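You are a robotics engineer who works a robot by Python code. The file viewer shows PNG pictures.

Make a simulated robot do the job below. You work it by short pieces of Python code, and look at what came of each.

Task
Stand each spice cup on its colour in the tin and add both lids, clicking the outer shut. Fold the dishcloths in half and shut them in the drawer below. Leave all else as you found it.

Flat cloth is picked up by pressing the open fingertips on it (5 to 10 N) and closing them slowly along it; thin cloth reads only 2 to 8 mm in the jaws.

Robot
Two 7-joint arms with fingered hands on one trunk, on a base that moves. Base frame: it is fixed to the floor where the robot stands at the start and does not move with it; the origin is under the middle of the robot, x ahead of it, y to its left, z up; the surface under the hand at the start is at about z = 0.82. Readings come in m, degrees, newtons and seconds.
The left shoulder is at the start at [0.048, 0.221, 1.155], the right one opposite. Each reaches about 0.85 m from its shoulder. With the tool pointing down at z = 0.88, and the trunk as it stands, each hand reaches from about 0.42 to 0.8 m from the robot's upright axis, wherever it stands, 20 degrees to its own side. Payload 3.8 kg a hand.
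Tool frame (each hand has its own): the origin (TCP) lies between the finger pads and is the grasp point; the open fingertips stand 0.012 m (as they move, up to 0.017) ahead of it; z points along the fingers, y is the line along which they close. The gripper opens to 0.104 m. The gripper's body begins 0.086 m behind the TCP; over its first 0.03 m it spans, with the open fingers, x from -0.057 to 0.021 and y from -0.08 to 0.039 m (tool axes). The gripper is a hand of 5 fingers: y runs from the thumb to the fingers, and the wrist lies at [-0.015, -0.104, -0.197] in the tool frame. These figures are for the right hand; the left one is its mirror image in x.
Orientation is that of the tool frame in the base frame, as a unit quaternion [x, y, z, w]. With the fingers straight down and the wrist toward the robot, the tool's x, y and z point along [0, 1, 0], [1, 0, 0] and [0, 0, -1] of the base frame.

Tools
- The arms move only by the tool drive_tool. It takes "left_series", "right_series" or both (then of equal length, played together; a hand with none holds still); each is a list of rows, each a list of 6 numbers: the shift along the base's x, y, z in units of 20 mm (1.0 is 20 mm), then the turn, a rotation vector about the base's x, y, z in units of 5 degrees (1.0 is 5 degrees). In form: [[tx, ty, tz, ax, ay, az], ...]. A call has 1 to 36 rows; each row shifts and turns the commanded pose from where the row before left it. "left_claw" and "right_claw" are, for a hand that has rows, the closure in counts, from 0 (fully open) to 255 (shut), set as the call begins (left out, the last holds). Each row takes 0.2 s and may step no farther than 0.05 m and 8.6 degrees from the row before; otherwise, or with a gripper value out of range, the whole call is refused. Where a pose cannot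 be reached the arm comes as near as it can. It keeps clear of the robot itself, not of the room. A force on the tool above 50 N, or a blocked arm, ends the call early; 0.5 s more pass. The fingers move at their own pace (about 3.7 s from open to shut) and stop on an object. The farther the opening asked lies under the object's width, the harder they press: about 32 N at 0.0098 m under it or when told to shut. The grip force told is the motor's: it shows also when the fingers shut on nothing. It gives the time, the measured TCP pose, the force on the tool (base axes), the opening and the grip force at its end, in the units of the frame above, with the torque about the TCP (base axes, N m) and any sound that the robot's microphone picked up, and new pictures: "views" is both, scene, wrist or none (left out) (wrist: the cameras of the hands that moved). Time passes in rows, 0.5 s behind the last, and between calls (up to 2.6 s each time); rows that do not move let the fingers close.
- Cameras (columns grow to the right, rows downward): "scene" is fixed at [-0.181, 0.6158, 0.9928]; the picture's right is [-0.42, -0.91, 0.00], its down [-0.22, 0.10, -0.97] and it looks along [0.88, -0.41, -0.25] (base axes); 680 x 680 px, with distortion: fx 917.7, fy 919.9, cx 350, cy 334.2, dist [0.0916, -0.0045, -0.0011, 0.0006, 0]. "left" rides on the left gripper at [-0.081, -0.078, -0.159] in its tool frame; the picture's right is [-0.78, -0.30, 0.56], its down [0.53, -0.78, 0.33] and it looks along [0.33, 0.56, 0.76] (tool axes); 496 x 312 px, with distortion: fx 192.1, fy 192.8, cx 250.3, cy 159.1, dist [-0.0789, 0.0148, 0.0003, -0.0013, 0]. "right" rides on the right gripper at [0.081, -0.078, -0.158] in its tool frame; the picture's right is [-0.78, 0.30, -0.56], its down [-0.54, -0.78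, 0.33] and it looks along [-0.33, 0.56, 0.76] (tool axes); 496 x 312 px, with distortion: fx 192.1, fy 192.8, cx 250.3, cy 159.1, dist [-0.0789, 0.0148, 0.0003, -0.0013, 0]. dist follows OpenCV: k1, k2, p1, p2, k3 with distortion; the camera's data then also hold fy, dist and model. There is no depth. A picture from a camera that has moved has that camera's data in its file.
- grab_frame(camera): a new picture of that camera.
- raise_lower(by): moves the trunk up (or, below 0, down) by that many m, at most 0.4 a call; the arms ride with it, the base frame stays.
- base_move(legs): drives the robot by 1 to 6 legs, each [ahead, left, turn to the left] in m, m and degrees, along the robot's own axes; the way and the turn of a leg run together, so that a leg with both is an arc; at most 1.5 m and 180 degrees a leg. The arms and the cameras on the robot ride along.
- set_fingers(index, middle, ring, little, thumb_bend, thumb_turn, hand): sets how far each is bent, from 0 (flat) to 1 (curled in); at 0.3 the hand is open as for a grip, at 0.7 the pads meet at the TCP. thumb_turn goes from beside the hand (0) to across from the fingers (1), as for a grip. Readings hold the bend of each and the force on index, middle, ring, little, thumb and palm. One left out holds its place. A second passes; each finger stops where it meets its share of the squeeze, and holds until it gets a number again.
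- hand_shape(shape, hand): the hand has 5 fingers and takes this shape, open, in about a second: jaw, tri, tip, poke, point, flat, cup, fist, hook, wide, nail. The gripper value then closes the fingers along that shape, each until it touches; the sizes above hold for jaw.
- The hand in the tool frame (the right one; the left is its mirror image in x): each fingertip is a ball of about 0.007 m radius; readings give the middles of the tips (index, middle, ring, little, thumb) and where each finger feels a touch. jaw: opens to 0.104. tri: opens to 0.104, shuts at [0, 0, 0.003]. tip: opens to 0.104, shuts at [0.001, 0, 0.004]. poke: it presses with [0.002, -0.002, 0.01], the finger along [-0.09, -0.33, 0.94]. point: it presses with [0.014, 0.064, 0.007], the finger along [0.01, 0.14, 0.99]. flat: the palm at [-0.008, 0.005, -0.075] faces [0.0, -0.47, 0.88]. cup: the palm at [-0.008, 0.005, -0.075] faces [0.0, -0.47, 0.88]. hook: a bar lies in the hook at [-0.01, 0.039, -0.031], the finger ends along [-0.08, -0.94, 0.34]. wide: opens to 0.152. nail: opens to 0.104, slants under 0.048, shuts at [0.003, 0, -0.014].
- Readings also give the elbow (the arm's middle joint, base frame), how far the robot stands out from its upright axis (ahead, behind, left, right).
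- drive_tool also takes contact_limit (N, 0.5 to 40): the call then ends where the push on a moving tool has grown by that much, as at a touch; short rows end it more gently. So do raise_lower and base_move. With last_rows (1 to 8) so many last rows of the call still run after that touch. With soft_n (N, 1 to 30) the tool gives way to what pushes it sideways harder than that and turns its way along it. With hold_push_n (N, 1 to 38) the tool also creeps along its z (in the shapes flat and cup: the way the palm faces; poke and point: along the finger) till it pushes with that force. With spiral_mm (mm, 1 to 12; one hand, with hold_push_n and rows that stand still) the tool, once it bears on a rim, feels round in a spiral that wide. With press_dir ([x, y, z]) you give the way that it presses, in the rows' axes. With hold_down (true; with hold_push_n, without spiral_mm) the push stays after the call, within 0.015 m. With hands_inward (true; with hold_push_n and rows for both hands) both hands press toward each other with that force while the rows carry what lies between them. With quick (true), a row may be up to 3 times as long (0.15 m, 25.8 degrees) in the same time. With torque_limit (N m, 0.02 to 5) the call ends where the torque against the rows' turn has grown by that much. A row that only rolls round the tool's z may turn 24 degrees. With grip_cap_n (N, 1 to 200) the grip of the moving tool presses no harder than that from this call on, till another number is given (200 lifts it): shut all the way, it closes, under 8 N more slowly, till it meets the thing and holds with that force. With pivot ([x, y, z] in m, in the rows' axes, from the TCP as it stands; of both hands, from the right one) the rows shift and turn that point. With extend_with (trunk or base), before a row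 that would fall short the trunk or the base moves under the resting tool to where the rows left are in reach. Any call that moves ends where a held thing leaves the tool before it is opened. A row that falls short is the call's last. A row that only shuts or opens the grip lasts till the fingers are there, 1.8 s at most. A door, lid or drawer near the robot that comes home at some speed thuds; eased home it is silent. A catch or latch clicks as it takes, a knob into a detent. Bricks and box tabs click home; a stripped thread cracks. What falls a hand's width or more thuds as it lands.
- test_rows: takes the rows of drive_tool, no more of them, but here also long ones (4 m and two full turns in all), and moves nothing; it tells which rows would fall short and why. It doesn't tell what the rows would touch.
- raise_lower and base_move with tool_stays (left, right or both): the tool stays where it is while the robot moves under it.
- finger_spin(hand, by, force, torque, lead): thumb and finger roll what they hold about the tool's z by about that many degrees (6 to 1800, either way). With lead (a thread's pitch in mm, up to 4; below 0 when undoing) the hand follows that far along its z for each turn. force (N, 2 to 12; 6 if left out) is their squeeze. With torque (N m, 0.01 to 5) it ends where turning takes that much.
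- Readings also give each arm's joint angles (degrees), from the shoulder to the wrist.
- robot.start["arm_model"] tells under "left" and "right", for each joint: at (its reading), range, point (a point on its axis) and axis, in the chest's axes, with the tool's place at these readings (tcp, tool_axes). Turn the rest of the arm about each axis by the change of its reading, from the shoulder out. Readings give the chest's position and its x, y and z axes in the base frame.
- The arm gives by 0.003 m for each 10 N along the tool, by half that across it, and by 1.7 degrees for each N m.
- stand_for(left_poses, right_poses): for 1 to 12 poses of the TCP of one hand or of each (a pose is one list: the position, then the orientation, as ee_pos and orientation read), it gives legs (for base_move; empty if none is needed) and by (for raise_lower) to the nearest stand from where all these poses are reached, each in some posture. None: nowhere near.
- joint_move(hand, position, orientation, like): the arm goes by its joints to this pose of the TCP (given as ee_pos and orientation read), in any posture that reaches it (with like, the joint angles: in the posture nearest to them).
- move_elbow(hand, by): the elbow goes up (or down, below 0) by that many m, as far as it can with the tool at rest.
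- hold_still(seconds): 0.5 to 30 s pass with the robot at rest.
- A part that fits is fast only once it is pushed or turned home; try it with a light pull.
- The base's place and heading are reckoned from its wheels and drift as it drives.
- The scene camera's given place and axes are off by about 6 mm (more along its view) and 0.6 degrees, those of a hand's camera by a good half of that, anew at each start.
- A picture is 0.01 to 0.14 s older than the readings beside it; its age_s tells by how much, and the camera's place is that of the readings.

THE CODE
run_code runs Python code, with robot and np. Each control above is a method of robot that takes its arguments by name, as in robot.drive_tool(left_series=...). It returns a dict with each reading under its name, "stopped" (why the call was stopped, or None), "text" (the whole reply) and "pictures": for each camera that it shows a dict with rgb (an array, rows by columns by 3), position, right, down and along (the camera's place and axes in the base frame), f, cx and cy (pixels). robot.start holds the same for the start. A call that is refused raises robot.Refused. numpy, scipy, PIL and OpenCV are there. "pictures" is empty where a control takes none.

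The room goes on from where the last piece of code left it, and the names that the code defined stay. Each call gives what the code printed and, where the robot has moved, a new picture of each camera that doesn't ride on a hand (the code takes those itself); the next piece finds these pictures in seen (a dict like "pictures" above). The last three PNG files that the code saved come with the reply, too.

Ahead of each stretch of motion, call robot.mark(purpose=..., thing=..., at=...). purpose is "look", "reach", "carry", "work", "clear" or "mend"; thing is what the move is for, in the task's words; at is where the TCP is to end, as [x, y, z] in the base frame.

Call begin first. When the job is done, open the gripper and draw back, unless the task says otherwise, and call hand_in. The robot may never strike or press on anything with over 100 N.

Request:
begin()

```text
The code runs in /workdir/runs/start0.
time: 0.0
left_ee_pos: [0.3698, 0.4102, 0.8755]
left_orientation: [0.708, 0.706, 0.004, 0.001]
left_wrist_force: [0.0, 0.0, 0.0]
left_ft_torque: [0.0, 0.0, 0.0]
left_grip_width: 0.1036
left_finger_force: 0.1
left_shape: jaw
left_bend: [0.3, 0.3, 0.3, 0.3, 0.3, 0.97]
left_finger forces: [0.0, 0.1, 0.1, 0.0, 0.0, 0.0]
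left_fingertips: [[-0.0064, 0.0584, 0.0032], [0.011, 0.0597, 0.0042], [0.0283, 0.0599, 0.0009], [0.0423, 0.0568, -0.0188], [-0.0005, -0.0592, 0.0021]]
left_joint angles: [-17.9, 32.7, 38.2, 132.1, 48.6, -81.4, -1.6]
left_elbow: [-0.0319, 0.3939, 0.9319]
right_ee_pos: [0.5533, 0.0827, 0.9264]
right_orientation: [0.71, 0.705, 0.001, -0.001]
right_wrist_force: [0.0, 0.0, 0.0]
right_ft_torque: [0.0, 0.0, 0.0]
right_grip_width: 0.1037
right_finger_force: 0.0
right_shape: jaw
right_bend: [0.3, 0.3, 0.3, 0.3, 0.3, 0.97]
right_finger forces: [0.0, 0.0, 0.0, 0.0, 0.1, 0.0]
right_fingertips: [[0.0057, 0.0579, 0.0021], [-0.0108, 0.0587, 0.0038], [-0.0284, 0.0588, 0.0002], [-0.043, 0.0568, -0.0182], [0.0002, -0.0583, 0.0021]]
right_joint angles: [79.6, 8.2, -74.5, 85.9, -144.4, 89.1, -109.4]
right_elbow: [0.329, -0.2341, 1.0709]
trunk travel left (down, up): [-0.232, 0.224]
robot x, y, heading: [0.0027, -0.0018, -0.0]
stands out: [0.63, 0.33, 0.47, 0.3]
chest position: [0.0087, 0.0, 1.1594]
chest axes: [[0.9911, 0.0, -0.1328], [0.0, 1.0, -0.0001], [0.1328, 0.0001, 0.9911]]
at 0 s; pictures: scene
```

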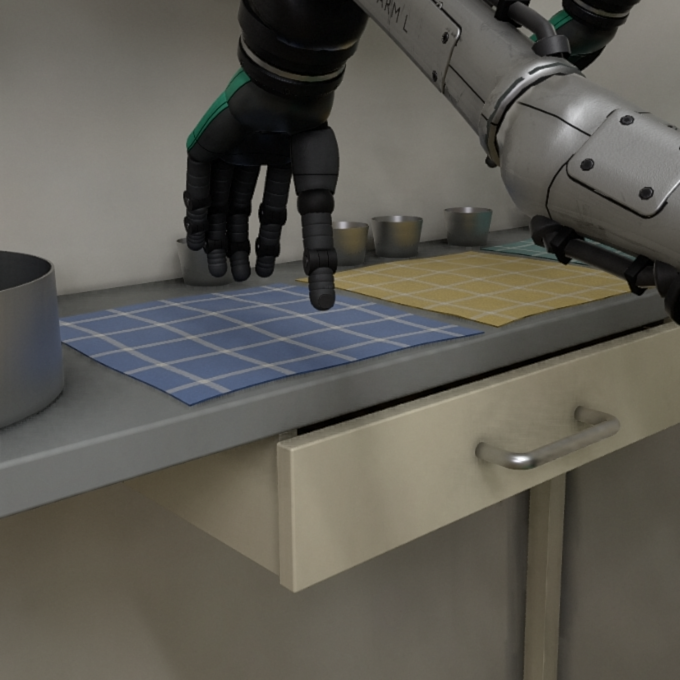

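```python
import numpy as np, cv2
from PIL import Image
print(robot.start.keys())
for k,v in robot.start.items():
    if k not in('pictures','text'): print(k,v)
def save(p,name,scale=1):
    im=Image.fromarray(p['rgb'])
    if scale!=1: im=im.resize((int(im.width*scale),int(im.height*scale)),Image.LANCZOS)
    im.save(name)
rl=robot.grab_frame(camera='left'); rr=robot.grab_frame(camera='right')
print(rl['text'])
L0=rl['pictures']['left'];R0=rr['pictures']['right'];S0=robot.start['pictures']['scene']
save(L0,'l.png',2.5);save(R0,'r.png',2.5);save(S0,'s.png',1.8)
for p in (L0,R0,S0): print({k:v for k,v in p.items() if k!='rgb'})
```

```text
dict_keys(['stopped', 'text', 'time', 'left_ee_pos', 'left_orientation', 'left_wrist_force', 'left_ft_torque', 'left_grip_width', 'left_finger_force', 'left_shape', 'left_bend', 'left_finger forces', 'left_fingertips', 'left_joint angles', 'left_elbow', 'right_ee_pos', 'right_orientation', 'right_wrist_force', 'right_ft_torque', 'right_grip_width', 'right_finger_force', 'right_shape', 'right_bend', 'right_finger forces', 'right_fingertips', 'right_joint angles', 'right_elbow', 'trunk travel left (down, up)', 'robot x, y, heading', 'stands out', 'chest position', 'chest axes', 'pictures', 'arm_model'])
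stopped None
time 0.0
left_ee_pos [0.3698, 0.4102, 0.8755]
left_orientation [0.708, 0.706, 0.004, 0.001]
left_wrist_force [0.0, 0.0, 0.0]
left_ft_torque [0.0, 0.0, 0.0]
left_grip_width 0.1036
left_finger_force 0.1
left_shape jaw
left_bend [0.3, 0.3, 0.3, 0.3, 0.3, 0.97]
left_finger forces [0.0, 0.1, 0.1, 0.0, 0.0, 0.0]
left_fingertips [[-0.0064, 0.0584, 0.0032], [0.011, 0.0597, 0.0042], [0.0283, 0.0599, 0.0009], [0.0423, 0.0568, -0.0188], [-0.0005, -0.0592, 0.0021]]
left_joint angles [-17.9, 32.7, 38.2, 132.1, 48.6, -81.4, -1.6]
left_elbow [-0.0319, 0.3939, 0.9319]
right_ee_pos [0.5533, 0.0827, 0.9264]
right_orientation [0.71, 0.705, 0.001, -0.001]
right_wrist_force [0.0, 0.0, 0.0]
right_ft_torque [0.0, 0.0, 0.0]
right_grip_width 0.1037
right_finger_force 0.0
right_shape jaw
right_bend [0.3, 0.3, 0.3, 0.3, 0.3, 0.97]
right_finger forces [0.0, 0.0, 0.0, 0.0, 0.1, 0.0]
right_fingertips [[0.0057, 0.0579, 0.0021], [-0.0108, 0.0587, 0.0038], [-0.0284, 0.0588, 0.0002], [-0.043, 0.0568, -0.0182], [0.0002, -0.0583, 0.0021]]
right_joint angles [79.6, 8.2, -74.5, 85.9, -144.4, 89.1, -109.4]
right_elbow [0.329, -0.2341, 1.0709]
trunk travel left (down, up) [-0.232, 0.224]
robot x, y, heading [0.0027, -0.0018, -0.0]
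stands out [0.63, 0.33, 0.47, 0.3]
chest position [0.0087, 0.0, 1.1594]
chest axes [[0.9911, 0.0, -0.1328], [0.0, 1.0, -0.0001], [0.1328, 0.0001, 0.9911]]
arm_model {'left': {'at': [-17.89, 32.71, 38.18, 132.15, 48.56, -81.43, -1.55], 'range': [[-66.0, 170.0], [-23.0, 147.0], [-147.0, 147.0], [2.0, 144.0], [-164.0, 164.0], [-115.0, 115.0], [-172.0, 172.0]], 'point': [[0.0397, 0.1519, 0.0003], [0.0397, 0.221, 0.0003], [0.0171, 0.2683, -0.0699], [-0.0106, 0.3942, -0.2313], [0.085, 0.4188, -0.185], [0.2644, 0.4239, -0.0525], [0.3033, 0.4241, -0.0914]], 'axis': [[0.0, -1.0, -0.0001], [0.9517, 0.0, -0.3071], [0.2584, -0.5404, 0.8007], [0.4579, -0.6613, -0.5941], [-0.8041, -0.023, -0.5941], [0.0188, -0.9997, 0.0134], [-0.7075, -0.0038, 0.7067]], 'slides': [False, False, False, False, False, False, False], 'tcp': [0.3953, 0.4099, -0.2333], 'tool_axes': [[0.0004, 1.0, 0.0058], [0.9902, -0.0012, 0.1397], [0.1397, 0.0057, -0.9902]]}, 'right': {'at': [79.57, 8.18, -74.5, 85.87, -144.36, 89.14, -109.37], 'range': [[-66.0, 170.0], [-23.0, 147.0], [-147.0, 147.0], [2.0, 144.0], [-164.0, 164.0], [-115.0, 115.0], [-172.0, 172.0]], 'point': [[0.0397, -0.1522, 0.0002], [0.0397, -0.2212, 0.0002], [0.125, -0.2337, -0.0155], [0.3294, -0.2345, -0.045], [0.3843, -0.142, -0.0272], [0.4406, 0.0679, 0.0229], [0.4793, 0.0678, -0.0163]], 'axis': [[0.0, -1.0, -0.0001], [-0.1808, 0.0001, -0.9835], [0.9735, -0.1422, -0.179], [0.1369, -0.2646, 0.9546], [0.2527, 0.9411, 0.2246], [-0.6693, 0.3377, -0.6618], [0.7024, -0.0028, -0.7118]], 'slides': [False, False, False, False, False, False, False], 'tcp': [0.5704, 0.0825, -0.1587], 'tool_axes': [[0.0065, 1.0, 0.0025], [0.9911, -0.0067, 0.1326], [0.1326, 0.0016, -0.9912]]}}
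taken
{'position': array([0.2904, 0.3285, 1.0337]), 'right': array([-0.2934, -0.7719, -0.564 ]), 'down': array([-0.7737,  0.5383, -0.3341]), 'along': array([ 0.5614,  0.3384, -0.7552]), 'f': 192.1, 'cx': 250.3, 'cy': 159.1, 'fy': 192.8, 'dist': array([-0.0789,  0.0148,  0.0003, -0.0013,  0.    ]), 'model': 'radial', 'age_s': 0.018}
{'position': array([0.4757, 0.1633, 1.0838]), 'right': array([ 0.2907, -0.7796,  0.5547]), 'down': array([-0.7806, -0.5285, -0.3336]), 'along': array([ 0.5533, -0.336 , -0.7623]), 'f': 192.1, 'cx': 250.3, 'cy': 159.1, 'fy': 192.8, 'dist': array([-0.0789,  0.0148,  0.0003, -0.0013,  0.    ]), 'model': 'radial', 'age_s': 0.04}
{'position': array([-0.181 ,  0.6158,  0.9928]), 'right': array([-0.4208, -0.9072,  0.    ]), 'down': array([-0.223 ,  0.1034, -0.9693]), 'along': array([ 0.8793, -0.4079, -0.2458]), 'f': 917.7, 'cx': 350.0, 'cy': 334.2, 'fy': 919.9, 'dist': array([ 0.0916, -0.0045, -0.0011,  0.0006,  0.    ]), 'model': 'radial', 'age_s': 0.021}
at 0 s; pictures: l.png, r.png, s.png
```

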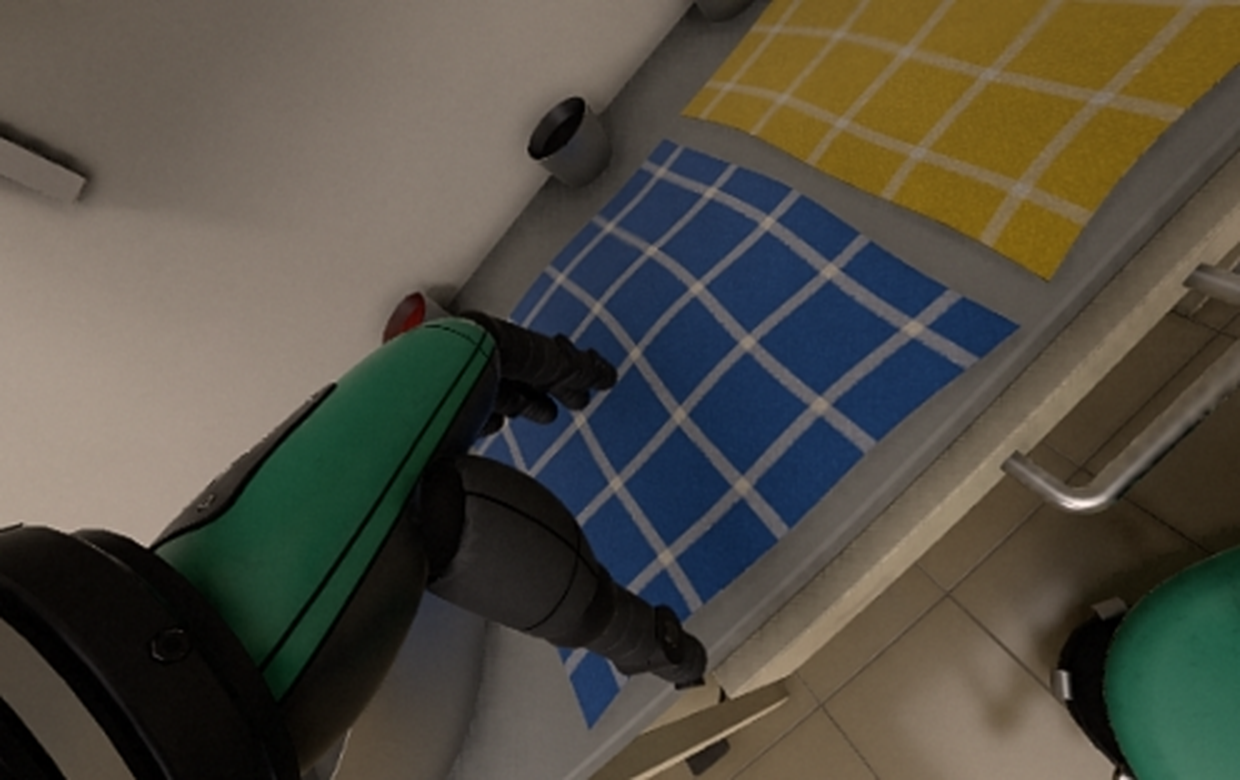

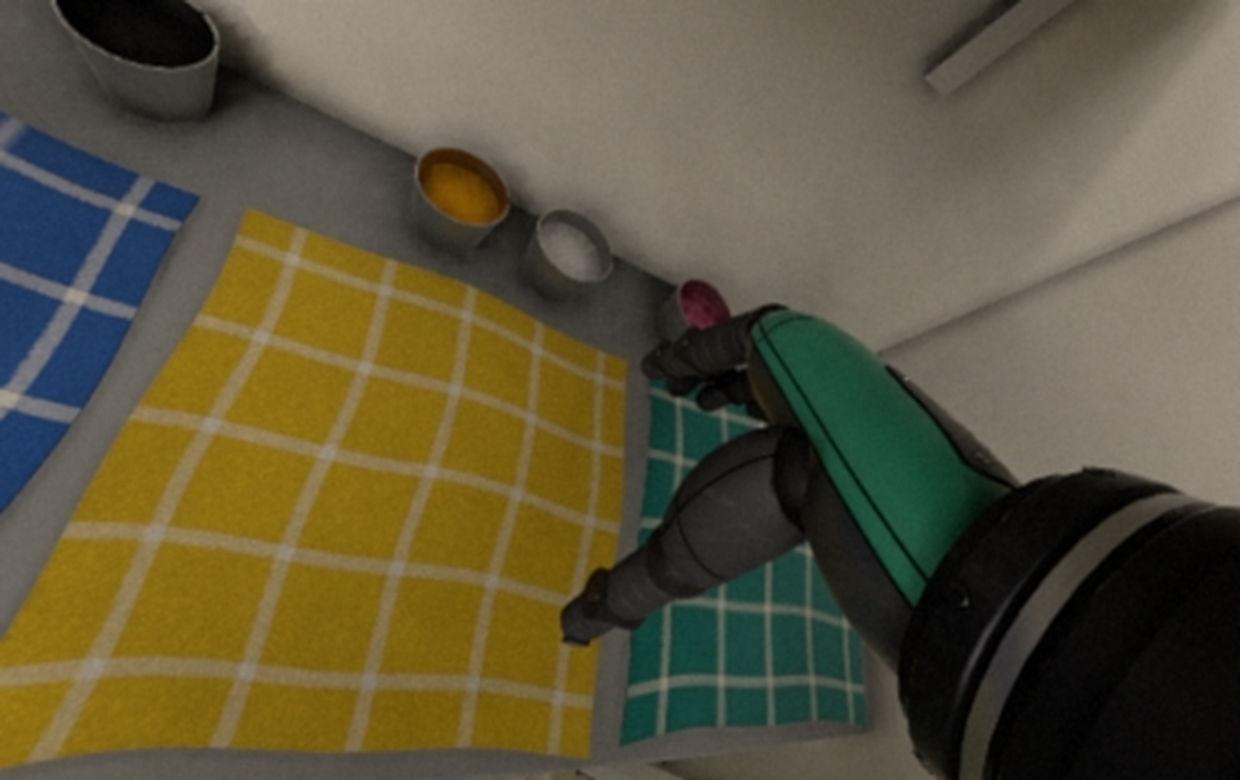

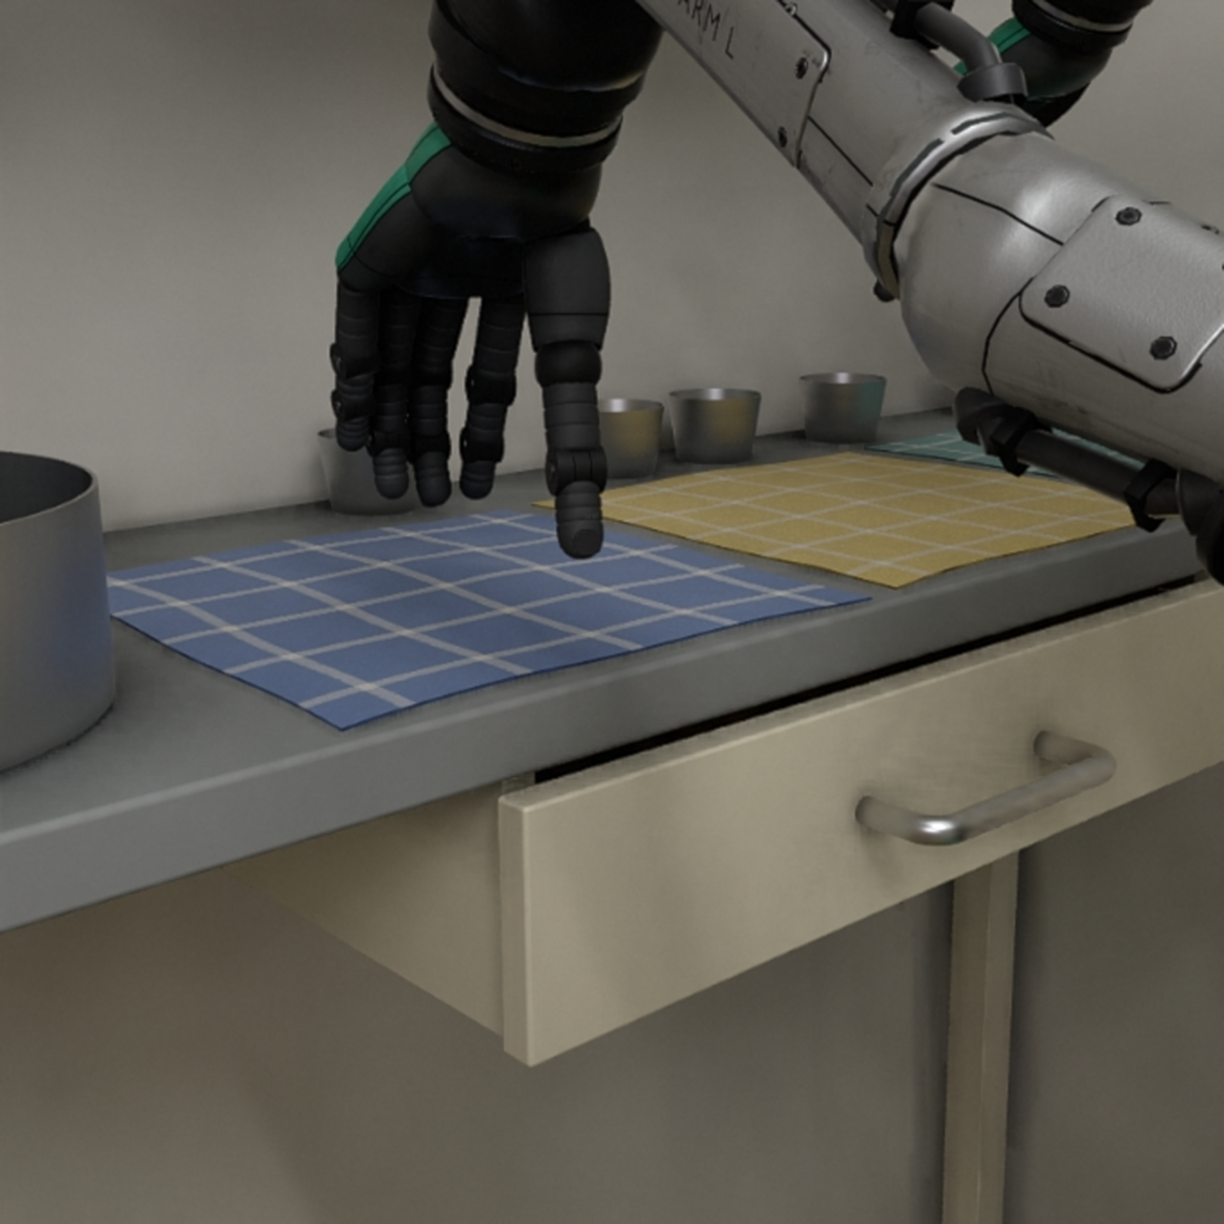

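```python
from scipy.spatial.transform import Rotation as Rot
def K(p): return np.array([[p['f'],0,p['cx']],[0,p['fy'],p['cy']],[0,0,1.]])
def Rc(p):
    M=np.array([p['right'],p['down'],p['along']]);U,_,Vt=np.linalg.svd(M);return U@Vt
def ray(p,u,v):
    n=cv2.undistortPointsIter(np.array([[[u,v]]],float),K(p),np.array(p['dist'],float),None,None,(3,100,1e-9))[0,0]
    d=Rc(p).T@np.array([n[0],n[1],1.]);return d/np.linalg.norm(d)
def onz(p,u,v,z=0.82):
    d=ray(p,u,v);o=np.array(p['position']);return o+d*(z-o[2])/d[2]
def onx(p,u,v,x):
    d=ray(p,u,v);o=np.array(p['position']);return o+d*(x-o[0])/d[0]
def proj(p,P):
    P=np.atleast_2d(np.array(P,float));c=(P-p['position'])@Rc(p).T
    x=c[:,0]/c[:,2];y=c[:,1]/c[:,2];k1,k2,p1,p2,k3=p['dist'];r2=x*x+y*y
    s=1+k1*r2+k2*r2**2+k3*r2**3
    xd=x*s+2*p1*x*y+p2*(r2+2*x*x);yd=y*s+p1*(r2+2*y*y)+2*p2*x*y
    uv=np.stack([p['f']*xd+p['cx'],p['fy']*yd+p['cy']],1);uv[(c[:,2]<=0)|(r2>4)]=-1e4
    return uv
def tri(obs):
    A=np.zeros((3,3));b=np.zeros(3)
    for p,u,v in obs:
        d=ray(p,u,v);M=np.eye(3)-np.outer(d,d);A+=M;b+=M@p['position']
    X=np.linalg.solve(A,b)
    return X,[float(np.linalg.norm(np.cross(X-p['position'],ray(p,u,v)))) for p,u,v in obs]
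def top(p,z,xr,yr,res=0.001,grid=0.05,gain=1.0,name=None):
    xs=np.arange(xr[1],xr[0],-res);ys=np.arange(yr[1],yr[0],-res)
    X,Y=np.meshgrid(xs,ys,indexing='ij');P=np.stack([X.ravel(),Y.ravel(),np.full(X.size,z)],1)
    uv=proj(p,P).astype(np.float32)
    im=cv2.remap(p['rgb'],uv[:,0].reshape(X.shape),uv[:,1].reshape(X.shape),cv2.INTER_CUBIC)
    im=np.clip(im.astype(float)*gain,0,255).astype(np.uint8)
    if grid:
        ov=im.copy()
        for x in np.arange(np.ceil(xr[0]/grid)*grid,xr[1],grid):
            r=int(round((xr[1]-x)/res));cv2.line(ov,(0,r),(im.shape[1],r),(0,255,255),1);cv2.putText(im,'%.2f'%x,(2,r-2),0,0.4,(255,255,0),1);cv2.putText(ov,'%.2f'%x,(2,r-2),0,0.4,(255,255,0),1)
        for y in np.arange(np.ceil(yr[0]/grid)*grid,yr[1],grid):
            c=int(round((yr[1]-y)/res));cv2.line(ov,(c,0),(c,im.shape[0]),(0,255,255),1);cv2.putText(im,'%.2f'%y,(c+2,12),0,0.4,(255,255,0),1);cv2.putText(ov,'%.2f'%y,(c+2,12),0,0.4,(255,255,0),1)
        im=cv2.addWeighted(im,0.7,ov,0.3,0)
    if name: Image.fromarray(im).save(name)
    return im
for p,n in((L0,'tl.png'),(R0,'tr.png'),(S0,'ts.png')):
    top(p,0.82,(0.2,0.85),(-0.5,0.9),res=0.001,name=n,gain=1.4)
```

```text
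at 0 s; pictures: tl.png, tr.png, ts.png
```

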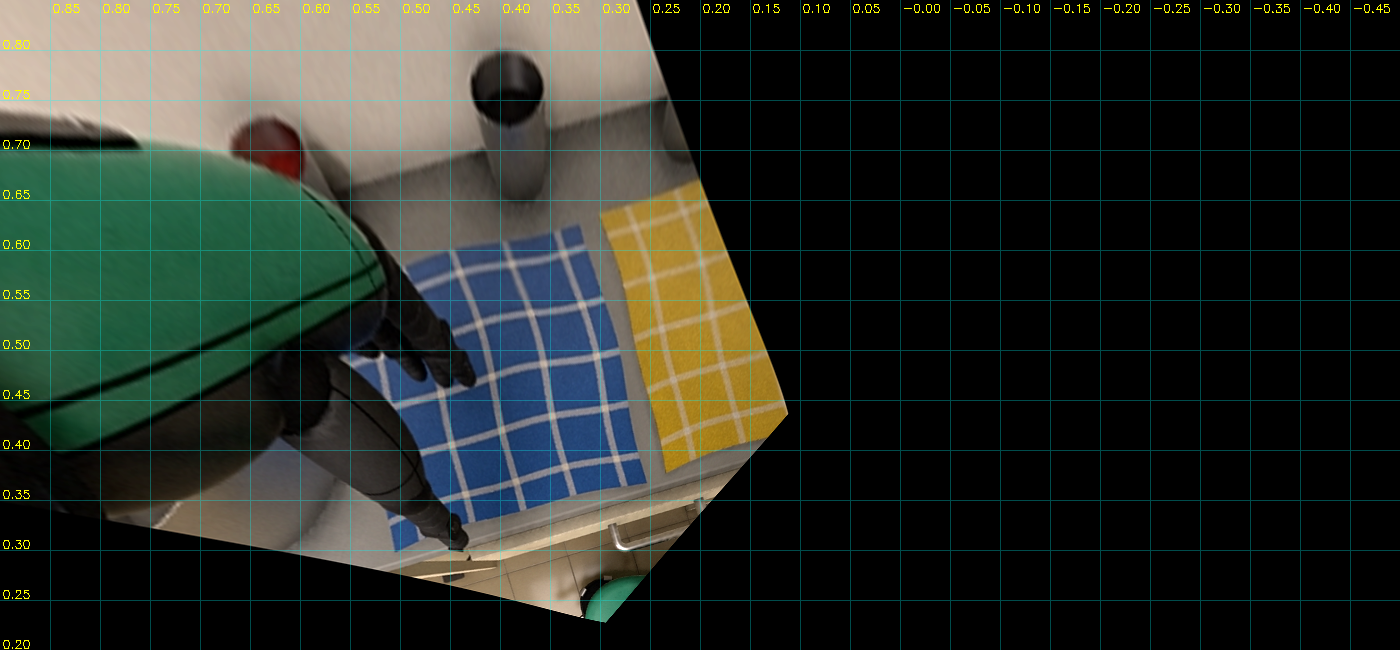

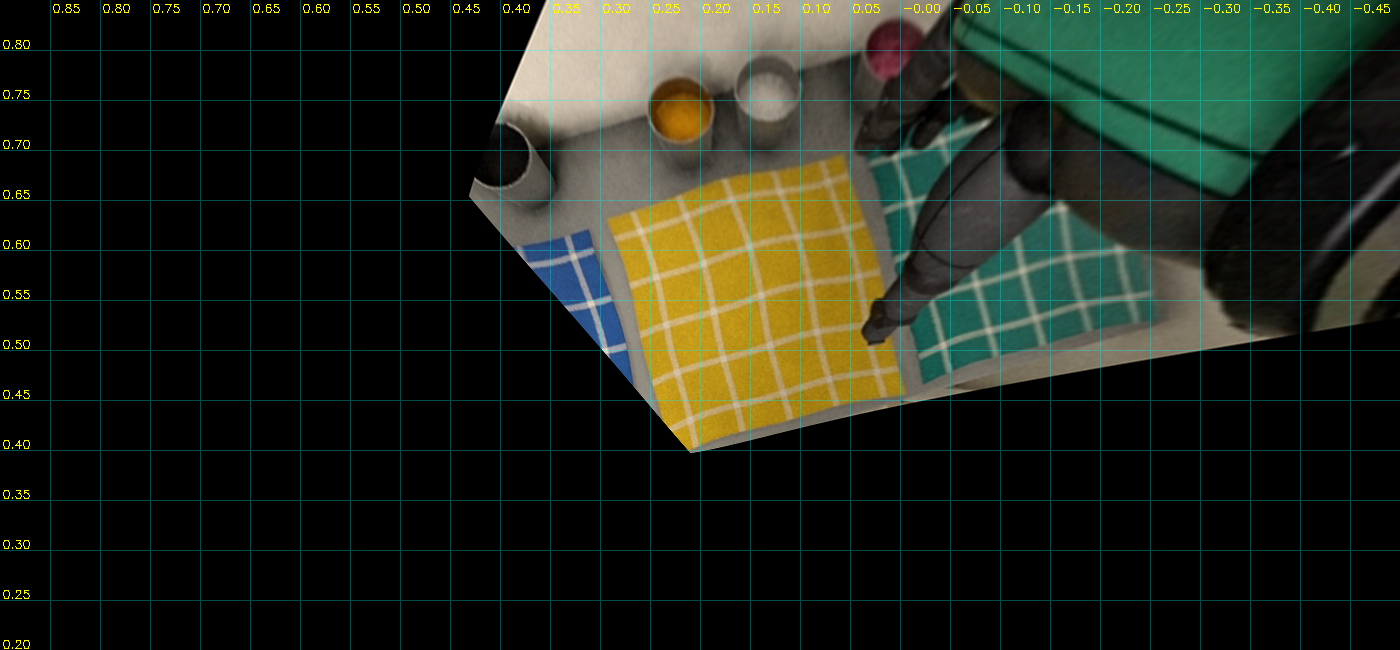

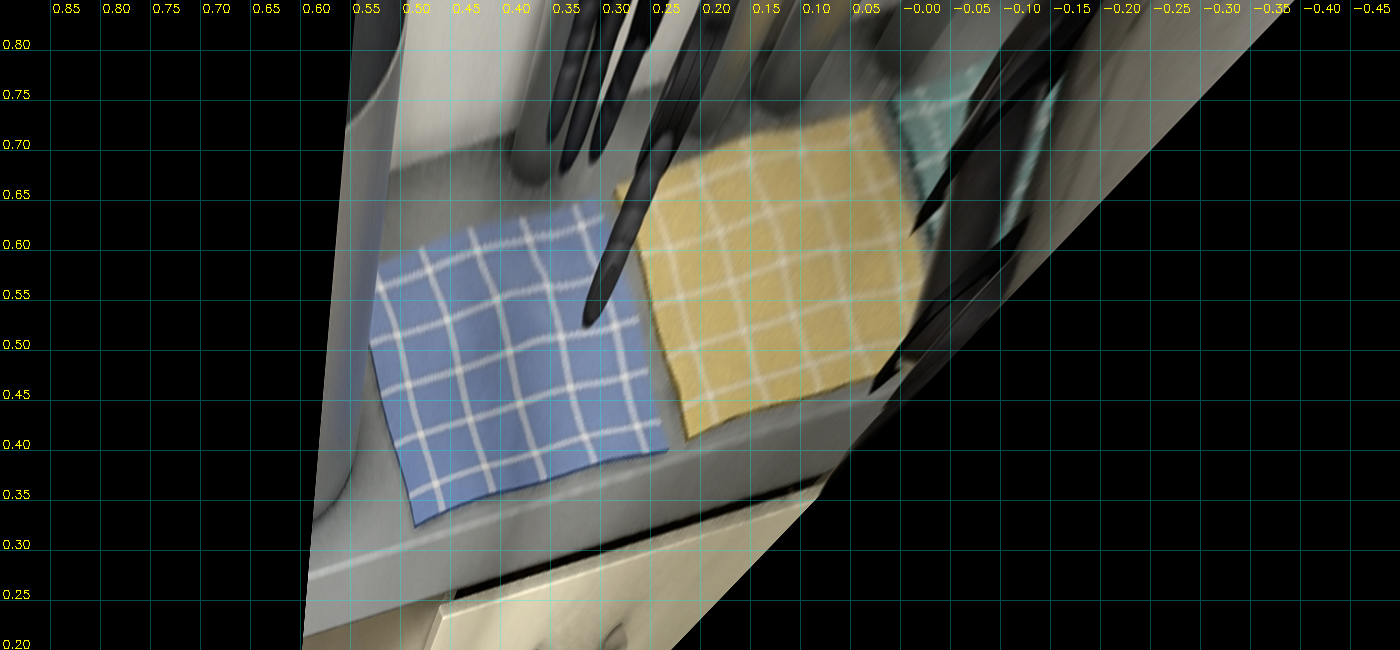

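```python
# common cloth corners
print('blue near right',tri([(L0,1020/2.5,326/2.5),(S0,873/1.8,599/1.8)]))
print('yellow near left',tri([(L0,1050/2.5,281/2.5),(S0,895/1.8,588/1.8)]))
print('blue near left',tri([(L0,591/2.5,728/2.5),(S0,342/1.8,729/1.8)]))
print('yellow far left',tri([(L0,681/2.5,114/2.5),(R0,247/2.5,209/2.5),(S0,532/1.8,503/1.8)]))
print('blue far right',tri([(L0,665/2.5,139/2.5),(R0,199/2.5,196/2.5)]))
print('handle left foot',tri([(L0,1014/2.5,462/2.5),(S0,868/1.8,814/1.8)]))
print('handle right foot',tri([(L0,1195/2.5,277/2.5),(S0,1046/1.8,746/1.8)]))
print('drawer top left',tri([(L0,733/2.5,697/2.5),(S0,524/1.8,808/1.8)]))
for p,pts in((L0,[(690,8),(550,178),(460,290)]),(R0,[(275,90),(410,157),(525,212),(660,278)])):
    for u,v in pts: print('wall',onz(p,u/2.5,v/2.5))
for u,v in[(640,740),(860,520),(1050,340),(1220,170)]: print('edge',onz(L0,u/2.5,v/2.5))
TH=np.radians(16)
def onu(p,u,v,U):
    n=np.array([np.cos(TH),np.sin(TH),0]);d=ray(p,u,v);o=p['position'];return o+d*(U-o@n)/(d@n)
for U in(0.785,0.7,0.6):
    print(U,onu(L0,80/2.5,195/2.5,U),onu(L0,0,170/2.5,U),onu(R0,940/2.5,95/2.5,U),onu(R0,1070/2.5,0,U))
```

```text
blue near right (array([0.36307587, 0.25663114, 0.8303031 ]), [0.0007071639127817257, 0.000707163912781737])
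yellow near left (array([0.37215042, 0.23910488, 0.83109013]), [0.00018624175262269138, 0.0001862417526226776])
blue near left (array([0.29696885, 0.49324082, 0.83025504]), [0.0015114239885463598, 0.00151142398854641])
yellow far left (array([0.63011517, 0.29696175, 0.8230456 ]), [0.004415595451920919, 0.00513805598679144, 0.003349620854086978])
blue far right (array([0.62620322, 0.31833942, 0.81480709]), [0.0033310977645861707, 0.003331097764586116])
handle left foot (array([0.33446843, 0.2740878 , 0.75171007]), [0.0005262072732896572, 0.0005262072732897351])
handle right foot (array([0.3680304 , 0.16185227, 0.75270925]), [0.0011039085272211654, 0.0011039085272212677])
drawer top left (array([0.28923214, 0.43631153, 0.79709732]), [0.000837586973110442, 0.0008375869731104553])
wall [0.74840437 0.2390673  0.82      ]
wall [0.69621708 0.41746641 0.82      ]
wall [0.66200831 0.54376468 0.82      ]
wall [0.71039717 0.33629018 0.82      ]
wall [0.73161015 0.25646875 0.82      ]
wall [0.75608401 0.17615705 0.82      ]
wall [0.79322469 0.05599765 0.82      ]
edge [0.28642165 0.47758397 0.82      ]
edge [0.33096212 0.34597077 0.82      ]
edge [0.35632298 0.24978266 0.82      ]
edge [0.37895642 0.16874869 0.82      ]
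0.785 [0.64036013 0.61474374 1.06163405] [0.63852344 0.62114904 1.09257899] [0.80917137 0.02602897 1.04468313] [0.80976885 0.02394532 1.10835541]
0.7 [0.5687338  0.55615824 1.05591679] [0.56727302 0.56125257 1.08052823] [0.70891159 0.06730017 1.0564438 ] [0.70932944 0.06584298 1.10097271]
0.6 [0.48446752 0.48723413 1.0491906 ] [0.483449   0.49078613 1.06635086] [0.59095891 0.11585452 1.07027989] [0.59116542 0.11513434 1.09228717]
at 0 s; pictures: none, as the robot has not moved
```

```python
ST=dict(robot.start)
def upd(r):
    for k,v in r.items():
        if k!='pictures': ST[k]=v
    return r
def pose(h): return np.array(ST[h+'_ee_pos'],float),Rot.from_quat(ST[h+'_orientation'])
RDOWN=Rot.from_matrix(np.array([[0,1,0],[1,0,0],[0,0,-1.]]).T)
def Rz(a): return Rot.from_euler('z',a,degrees=True)
def seg_n(p0,R0,p1,R1,step,astep):
    return int(max(1,np.ceil(np.linalg.norm(p1-p0)/step-1e-6),np.ceil(np.degrees((R1*R0.inv()).magnitude())/astep-1e-6)))
def seg(p0,R0,p1,R1,n):
    rv=(R1*R0.inv()).as_rotvec(degrees=True)/n/5;d=(p1-p0)/n/0.02
    return [list(map(float,np.r_[d,rv]))]*n
def rows_for(h,wps,step=0.035,astep=7,start=None):
    p,R=start if start is not None else pose(h);rows=[]
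    for w in wps:
        p1=np.array(w[0],float);R1=w[1] if w[1] is not None else R
        n=seg_n(p,R,p1,R1,w[2] if len(w)>2 else step,astep)
        rows+=seg(p,R,p1,R1,n);p,R=p1,R1
    return rows
def brief(r,hs=('left','right')):
    print('t',r['time'],'stopped',r['stopped'])
    for h in hs:
        print(h,r[h+'_ee_pos'],r[h+'_orientation'],'F',r[h+'_wrist_force'],'T',r[h+'_ft_torque'],'w',r[h+'_grip_width'],'gf',r[h+'_finger_force'],'ff',r[h+'_finger forces'],'j',r[h+'_joint angles'],'elb',r[h+'_elbow'])
    extra=[l for l in r['text'].split('\n') if not(l.startswith(('left_','right_','time','trunk','robot x','stands','chest')))]
    if extra: print(' | '.join(extra))
def pad(a,b):
    n=max(len(a),len(b));z=[[0.]*6]
    return a+z*(n-len(a)),b+z*(n-len(b))
def cam(c): return robot.grab_frame(camera=c)['pictures'][c]
def Rl(yaw): return Rz(yaw)*RDOWN
pl,Rl0=pose('left');pr,Rr0=pose('right')
lr=rows_for('left',[((0.36,0.42,0.98),Rl(10)),((0.33,0.50,1.12),Rl(62))])
rr=seg(pr,Rr0,np.array([0.50,0.05,1.10]),Rl(16),len(lr))
t=robot.test_rows(left_series=lr,right_series=rr);print(t['text'])
```

```text
every row is in reach
left fingertips at the last pose, as now bent (base frame): [[0.362, 0.548, 1.117], [0.348, 0.557, 1.116], [0.333, 0.566, 1.12], [0.319, 0.57, 1.139], [0.302, 0.447, 1.118]]
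right fingertips at the last pose, as now bent (base frame): [[0.554, 0.072, 1.098], [0.56, 0.056, 1.097], [0.565, 0.04, 1.101], [0.567, 0.025, 1.12], [0.443, 0.034, 1.099]]
at 0 s; pictures: scene
```

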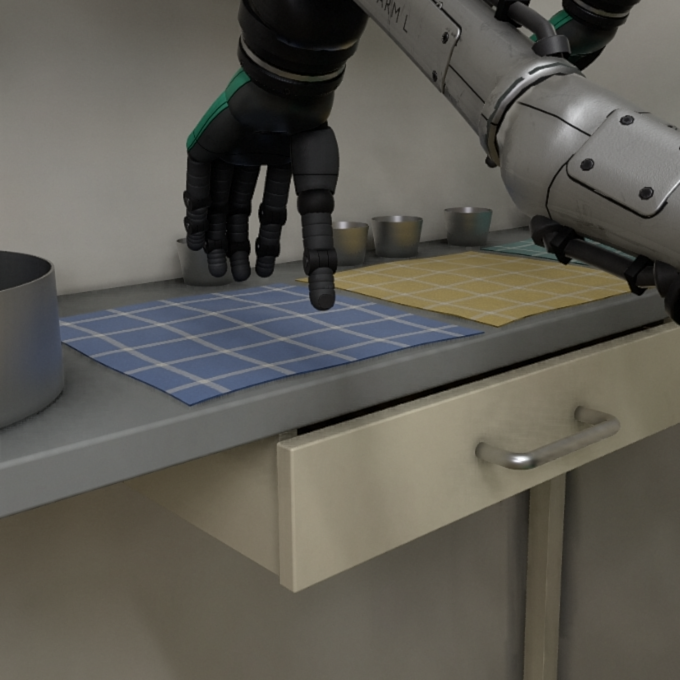

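```python
lr=rows_for('left',[((0.36,0.42,0.98),Rl(10)),((0.32,0.50,1.08),Rl(62))])
rr=seg(pr,Rr0,np.array([0.49,0.05,1.07]),Rl(16),len(lr))
robot.mark(purpose='look',thing='tin, lids and spice cups',at=[0.32,0.50,1.08])
r=upd(robot.drive_tool(left_series=lr,right_series=rr));brief(r)
L1=cam('left');R1=cam('right');S1=cam('scene')
save(L1,'l.png',2.5);save(R1,'r.png',2.5)
```

```text
t 2.9 stopped None
left [0.3195, 0.4995, 1.0796] [0.24, 0.971, 0.001, -0.002] F [0.1, -0.1, -0.2] T [0.03, 0.01, 0.0] w 0.1037 gf 0.1 ff [0.0, 0.0, 0.0, 0.0, 0.0, 0.0] j [-33.5, 68.9, 74.7, 131.4, 57.4, -115.3, 66.3] elb [0.0019, 0.504, 1.0909]
right [0.4894, 0.0505, 1.0703] [0.602, 0.798, 0.0, 0.0] F [0.2, 0.3, -0.4] T [-0.03, 0.01, -0.02] w 0.1037 gf 0.1 ff [0.0, 0.1, 0.1, 0.0, 0.0, 0.0] j [91.6, 18.6, -65.4, 104.0, -124.4, 96.4, -120.9] elb [0.3331, -0.289, 1.138]
left joints allow a turn about the tool's z of: [150.0, -10.0] | right joints allow a turn about the tool's z of: [120.0, -40.0]
at 3 s; pictures: scene, l.png, r.png
```

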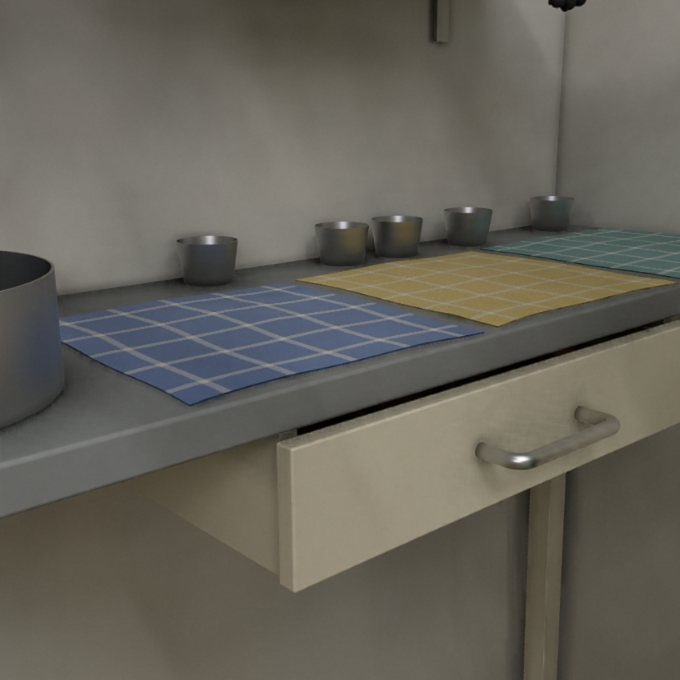

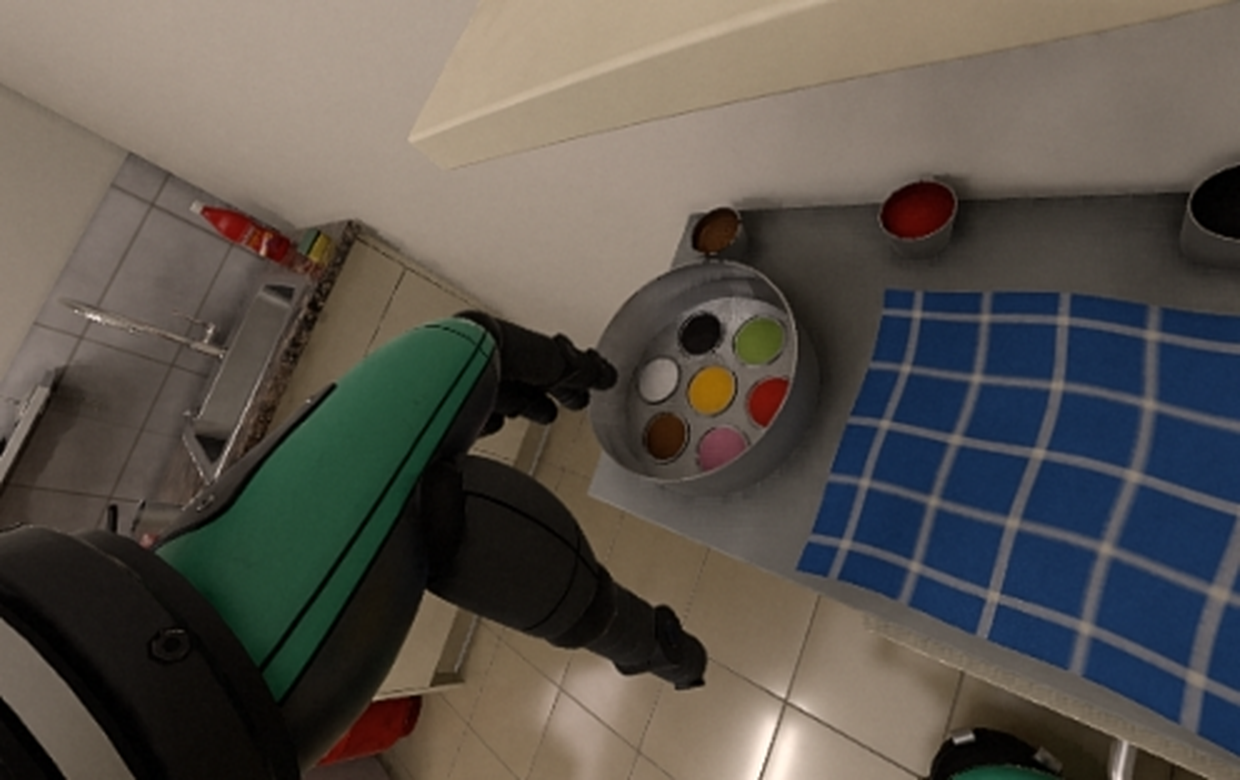

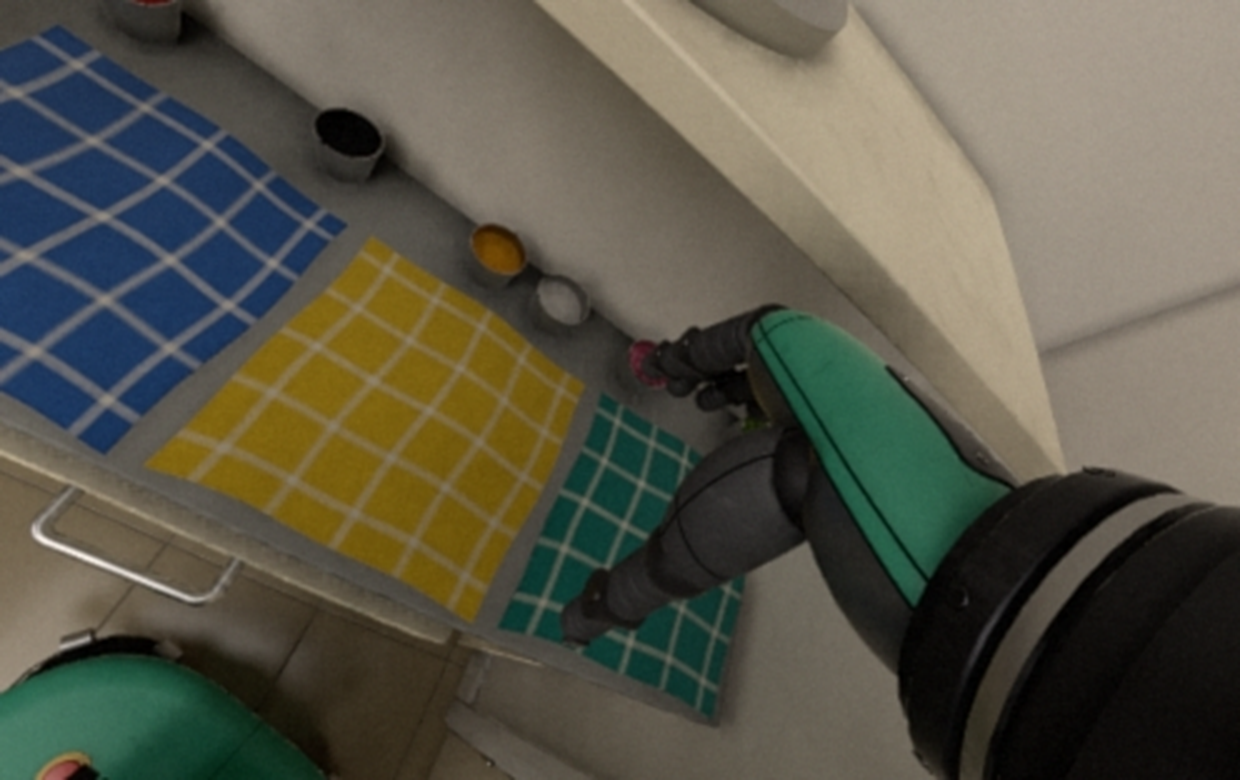

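```python
def uvz(P,th=None):
    th=TH if th is None else th
    return np.array([P[0]*np.cos(th)+P[1]*np.sin(th),-P[0]*np.sin(th)+P[1]*np.cos(th),P[2]])
np.set_printoptions(precision=4,suppress=True,linewidth=170)
for q in[(995,195),(850,10),(920,100)]: print('shelf back',uvz(onu(R1,q[0]/2.5,q[1]/2.5,0.785)))
for z in(1.15,1.17,1.19):
    print(z,[uvz(onz(R1,a/2.5,b/2.5,z)) for a,b in[(615,0),(830,220),(1060,470)]],[uvz(onz(L1,a/2.5,b/2.5,z)) for a,b in[(410,140),(830,0),(478,0)]])
top(L1,0.825,(0.2,0.8),(0.3,0.9),res=0.0006,name='tl.png',gain=1.4)
top(R1,0.825,(0.25,0.95),(-0.4,0.65),res=0.0008,name='tr.png',gain=1.4)
def crop(p,box,s,name,gain=1.0):
    im=Image.fromarray(np.clip(p['rgb']*float(gain),0,255).astype(np.uint8)).crop(box);im=im.resize((im.width*s,im.height*s),Image.BICUBIC);im.save(name)
crop(L1,(220,70,350,210),8,'c.png',1.5)
```

```text
shelf back [ 0.785  -0.2485  1.1761]
shelf back [ 0.785  -0.0792  1.1741]
shelf back [ 0.785  -0.154   1.1739]
1.15 [array([0.6041, 0.0178, 1.15  ]), array([ 0.6009, -0.0998,  1.15  ]), array([ 0.6076, -0.3357,  1.15  ])] [array([0.5881, 0.5846, 1.15  ]), array([0.5873, 0.3353, 1.15  ]), array([0.7075, 0.5998, 1.15  ])]
1.17 [array([0.5533, 0.0117, 1.17  ]), array([ 0.5509, -0.0757,  1.17  ]), array([ 0.5559, -0.251 ,  1.17  ])] [array([0.5569, 0.5156, 1.17  ]), array([0.5563, 0.3227, 1.17  ]), array([0.6494, 0.5274, 1.17  ])]
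1.19 [array([0.5026, 0.0057, 1.19  ]), array([ 0.501 , -0.0516,  1.19  ]), array([ 0.5042, -0.1663,  1.19  ])] [array([0.5258, 0.4467, 1.19  ]), array([0.5254, 0.31  , 1.19  ]), array([0.5913, 0.4551, 1.19  ])]
at 3 s; pictures: tl.png, tr.png, c.png
```

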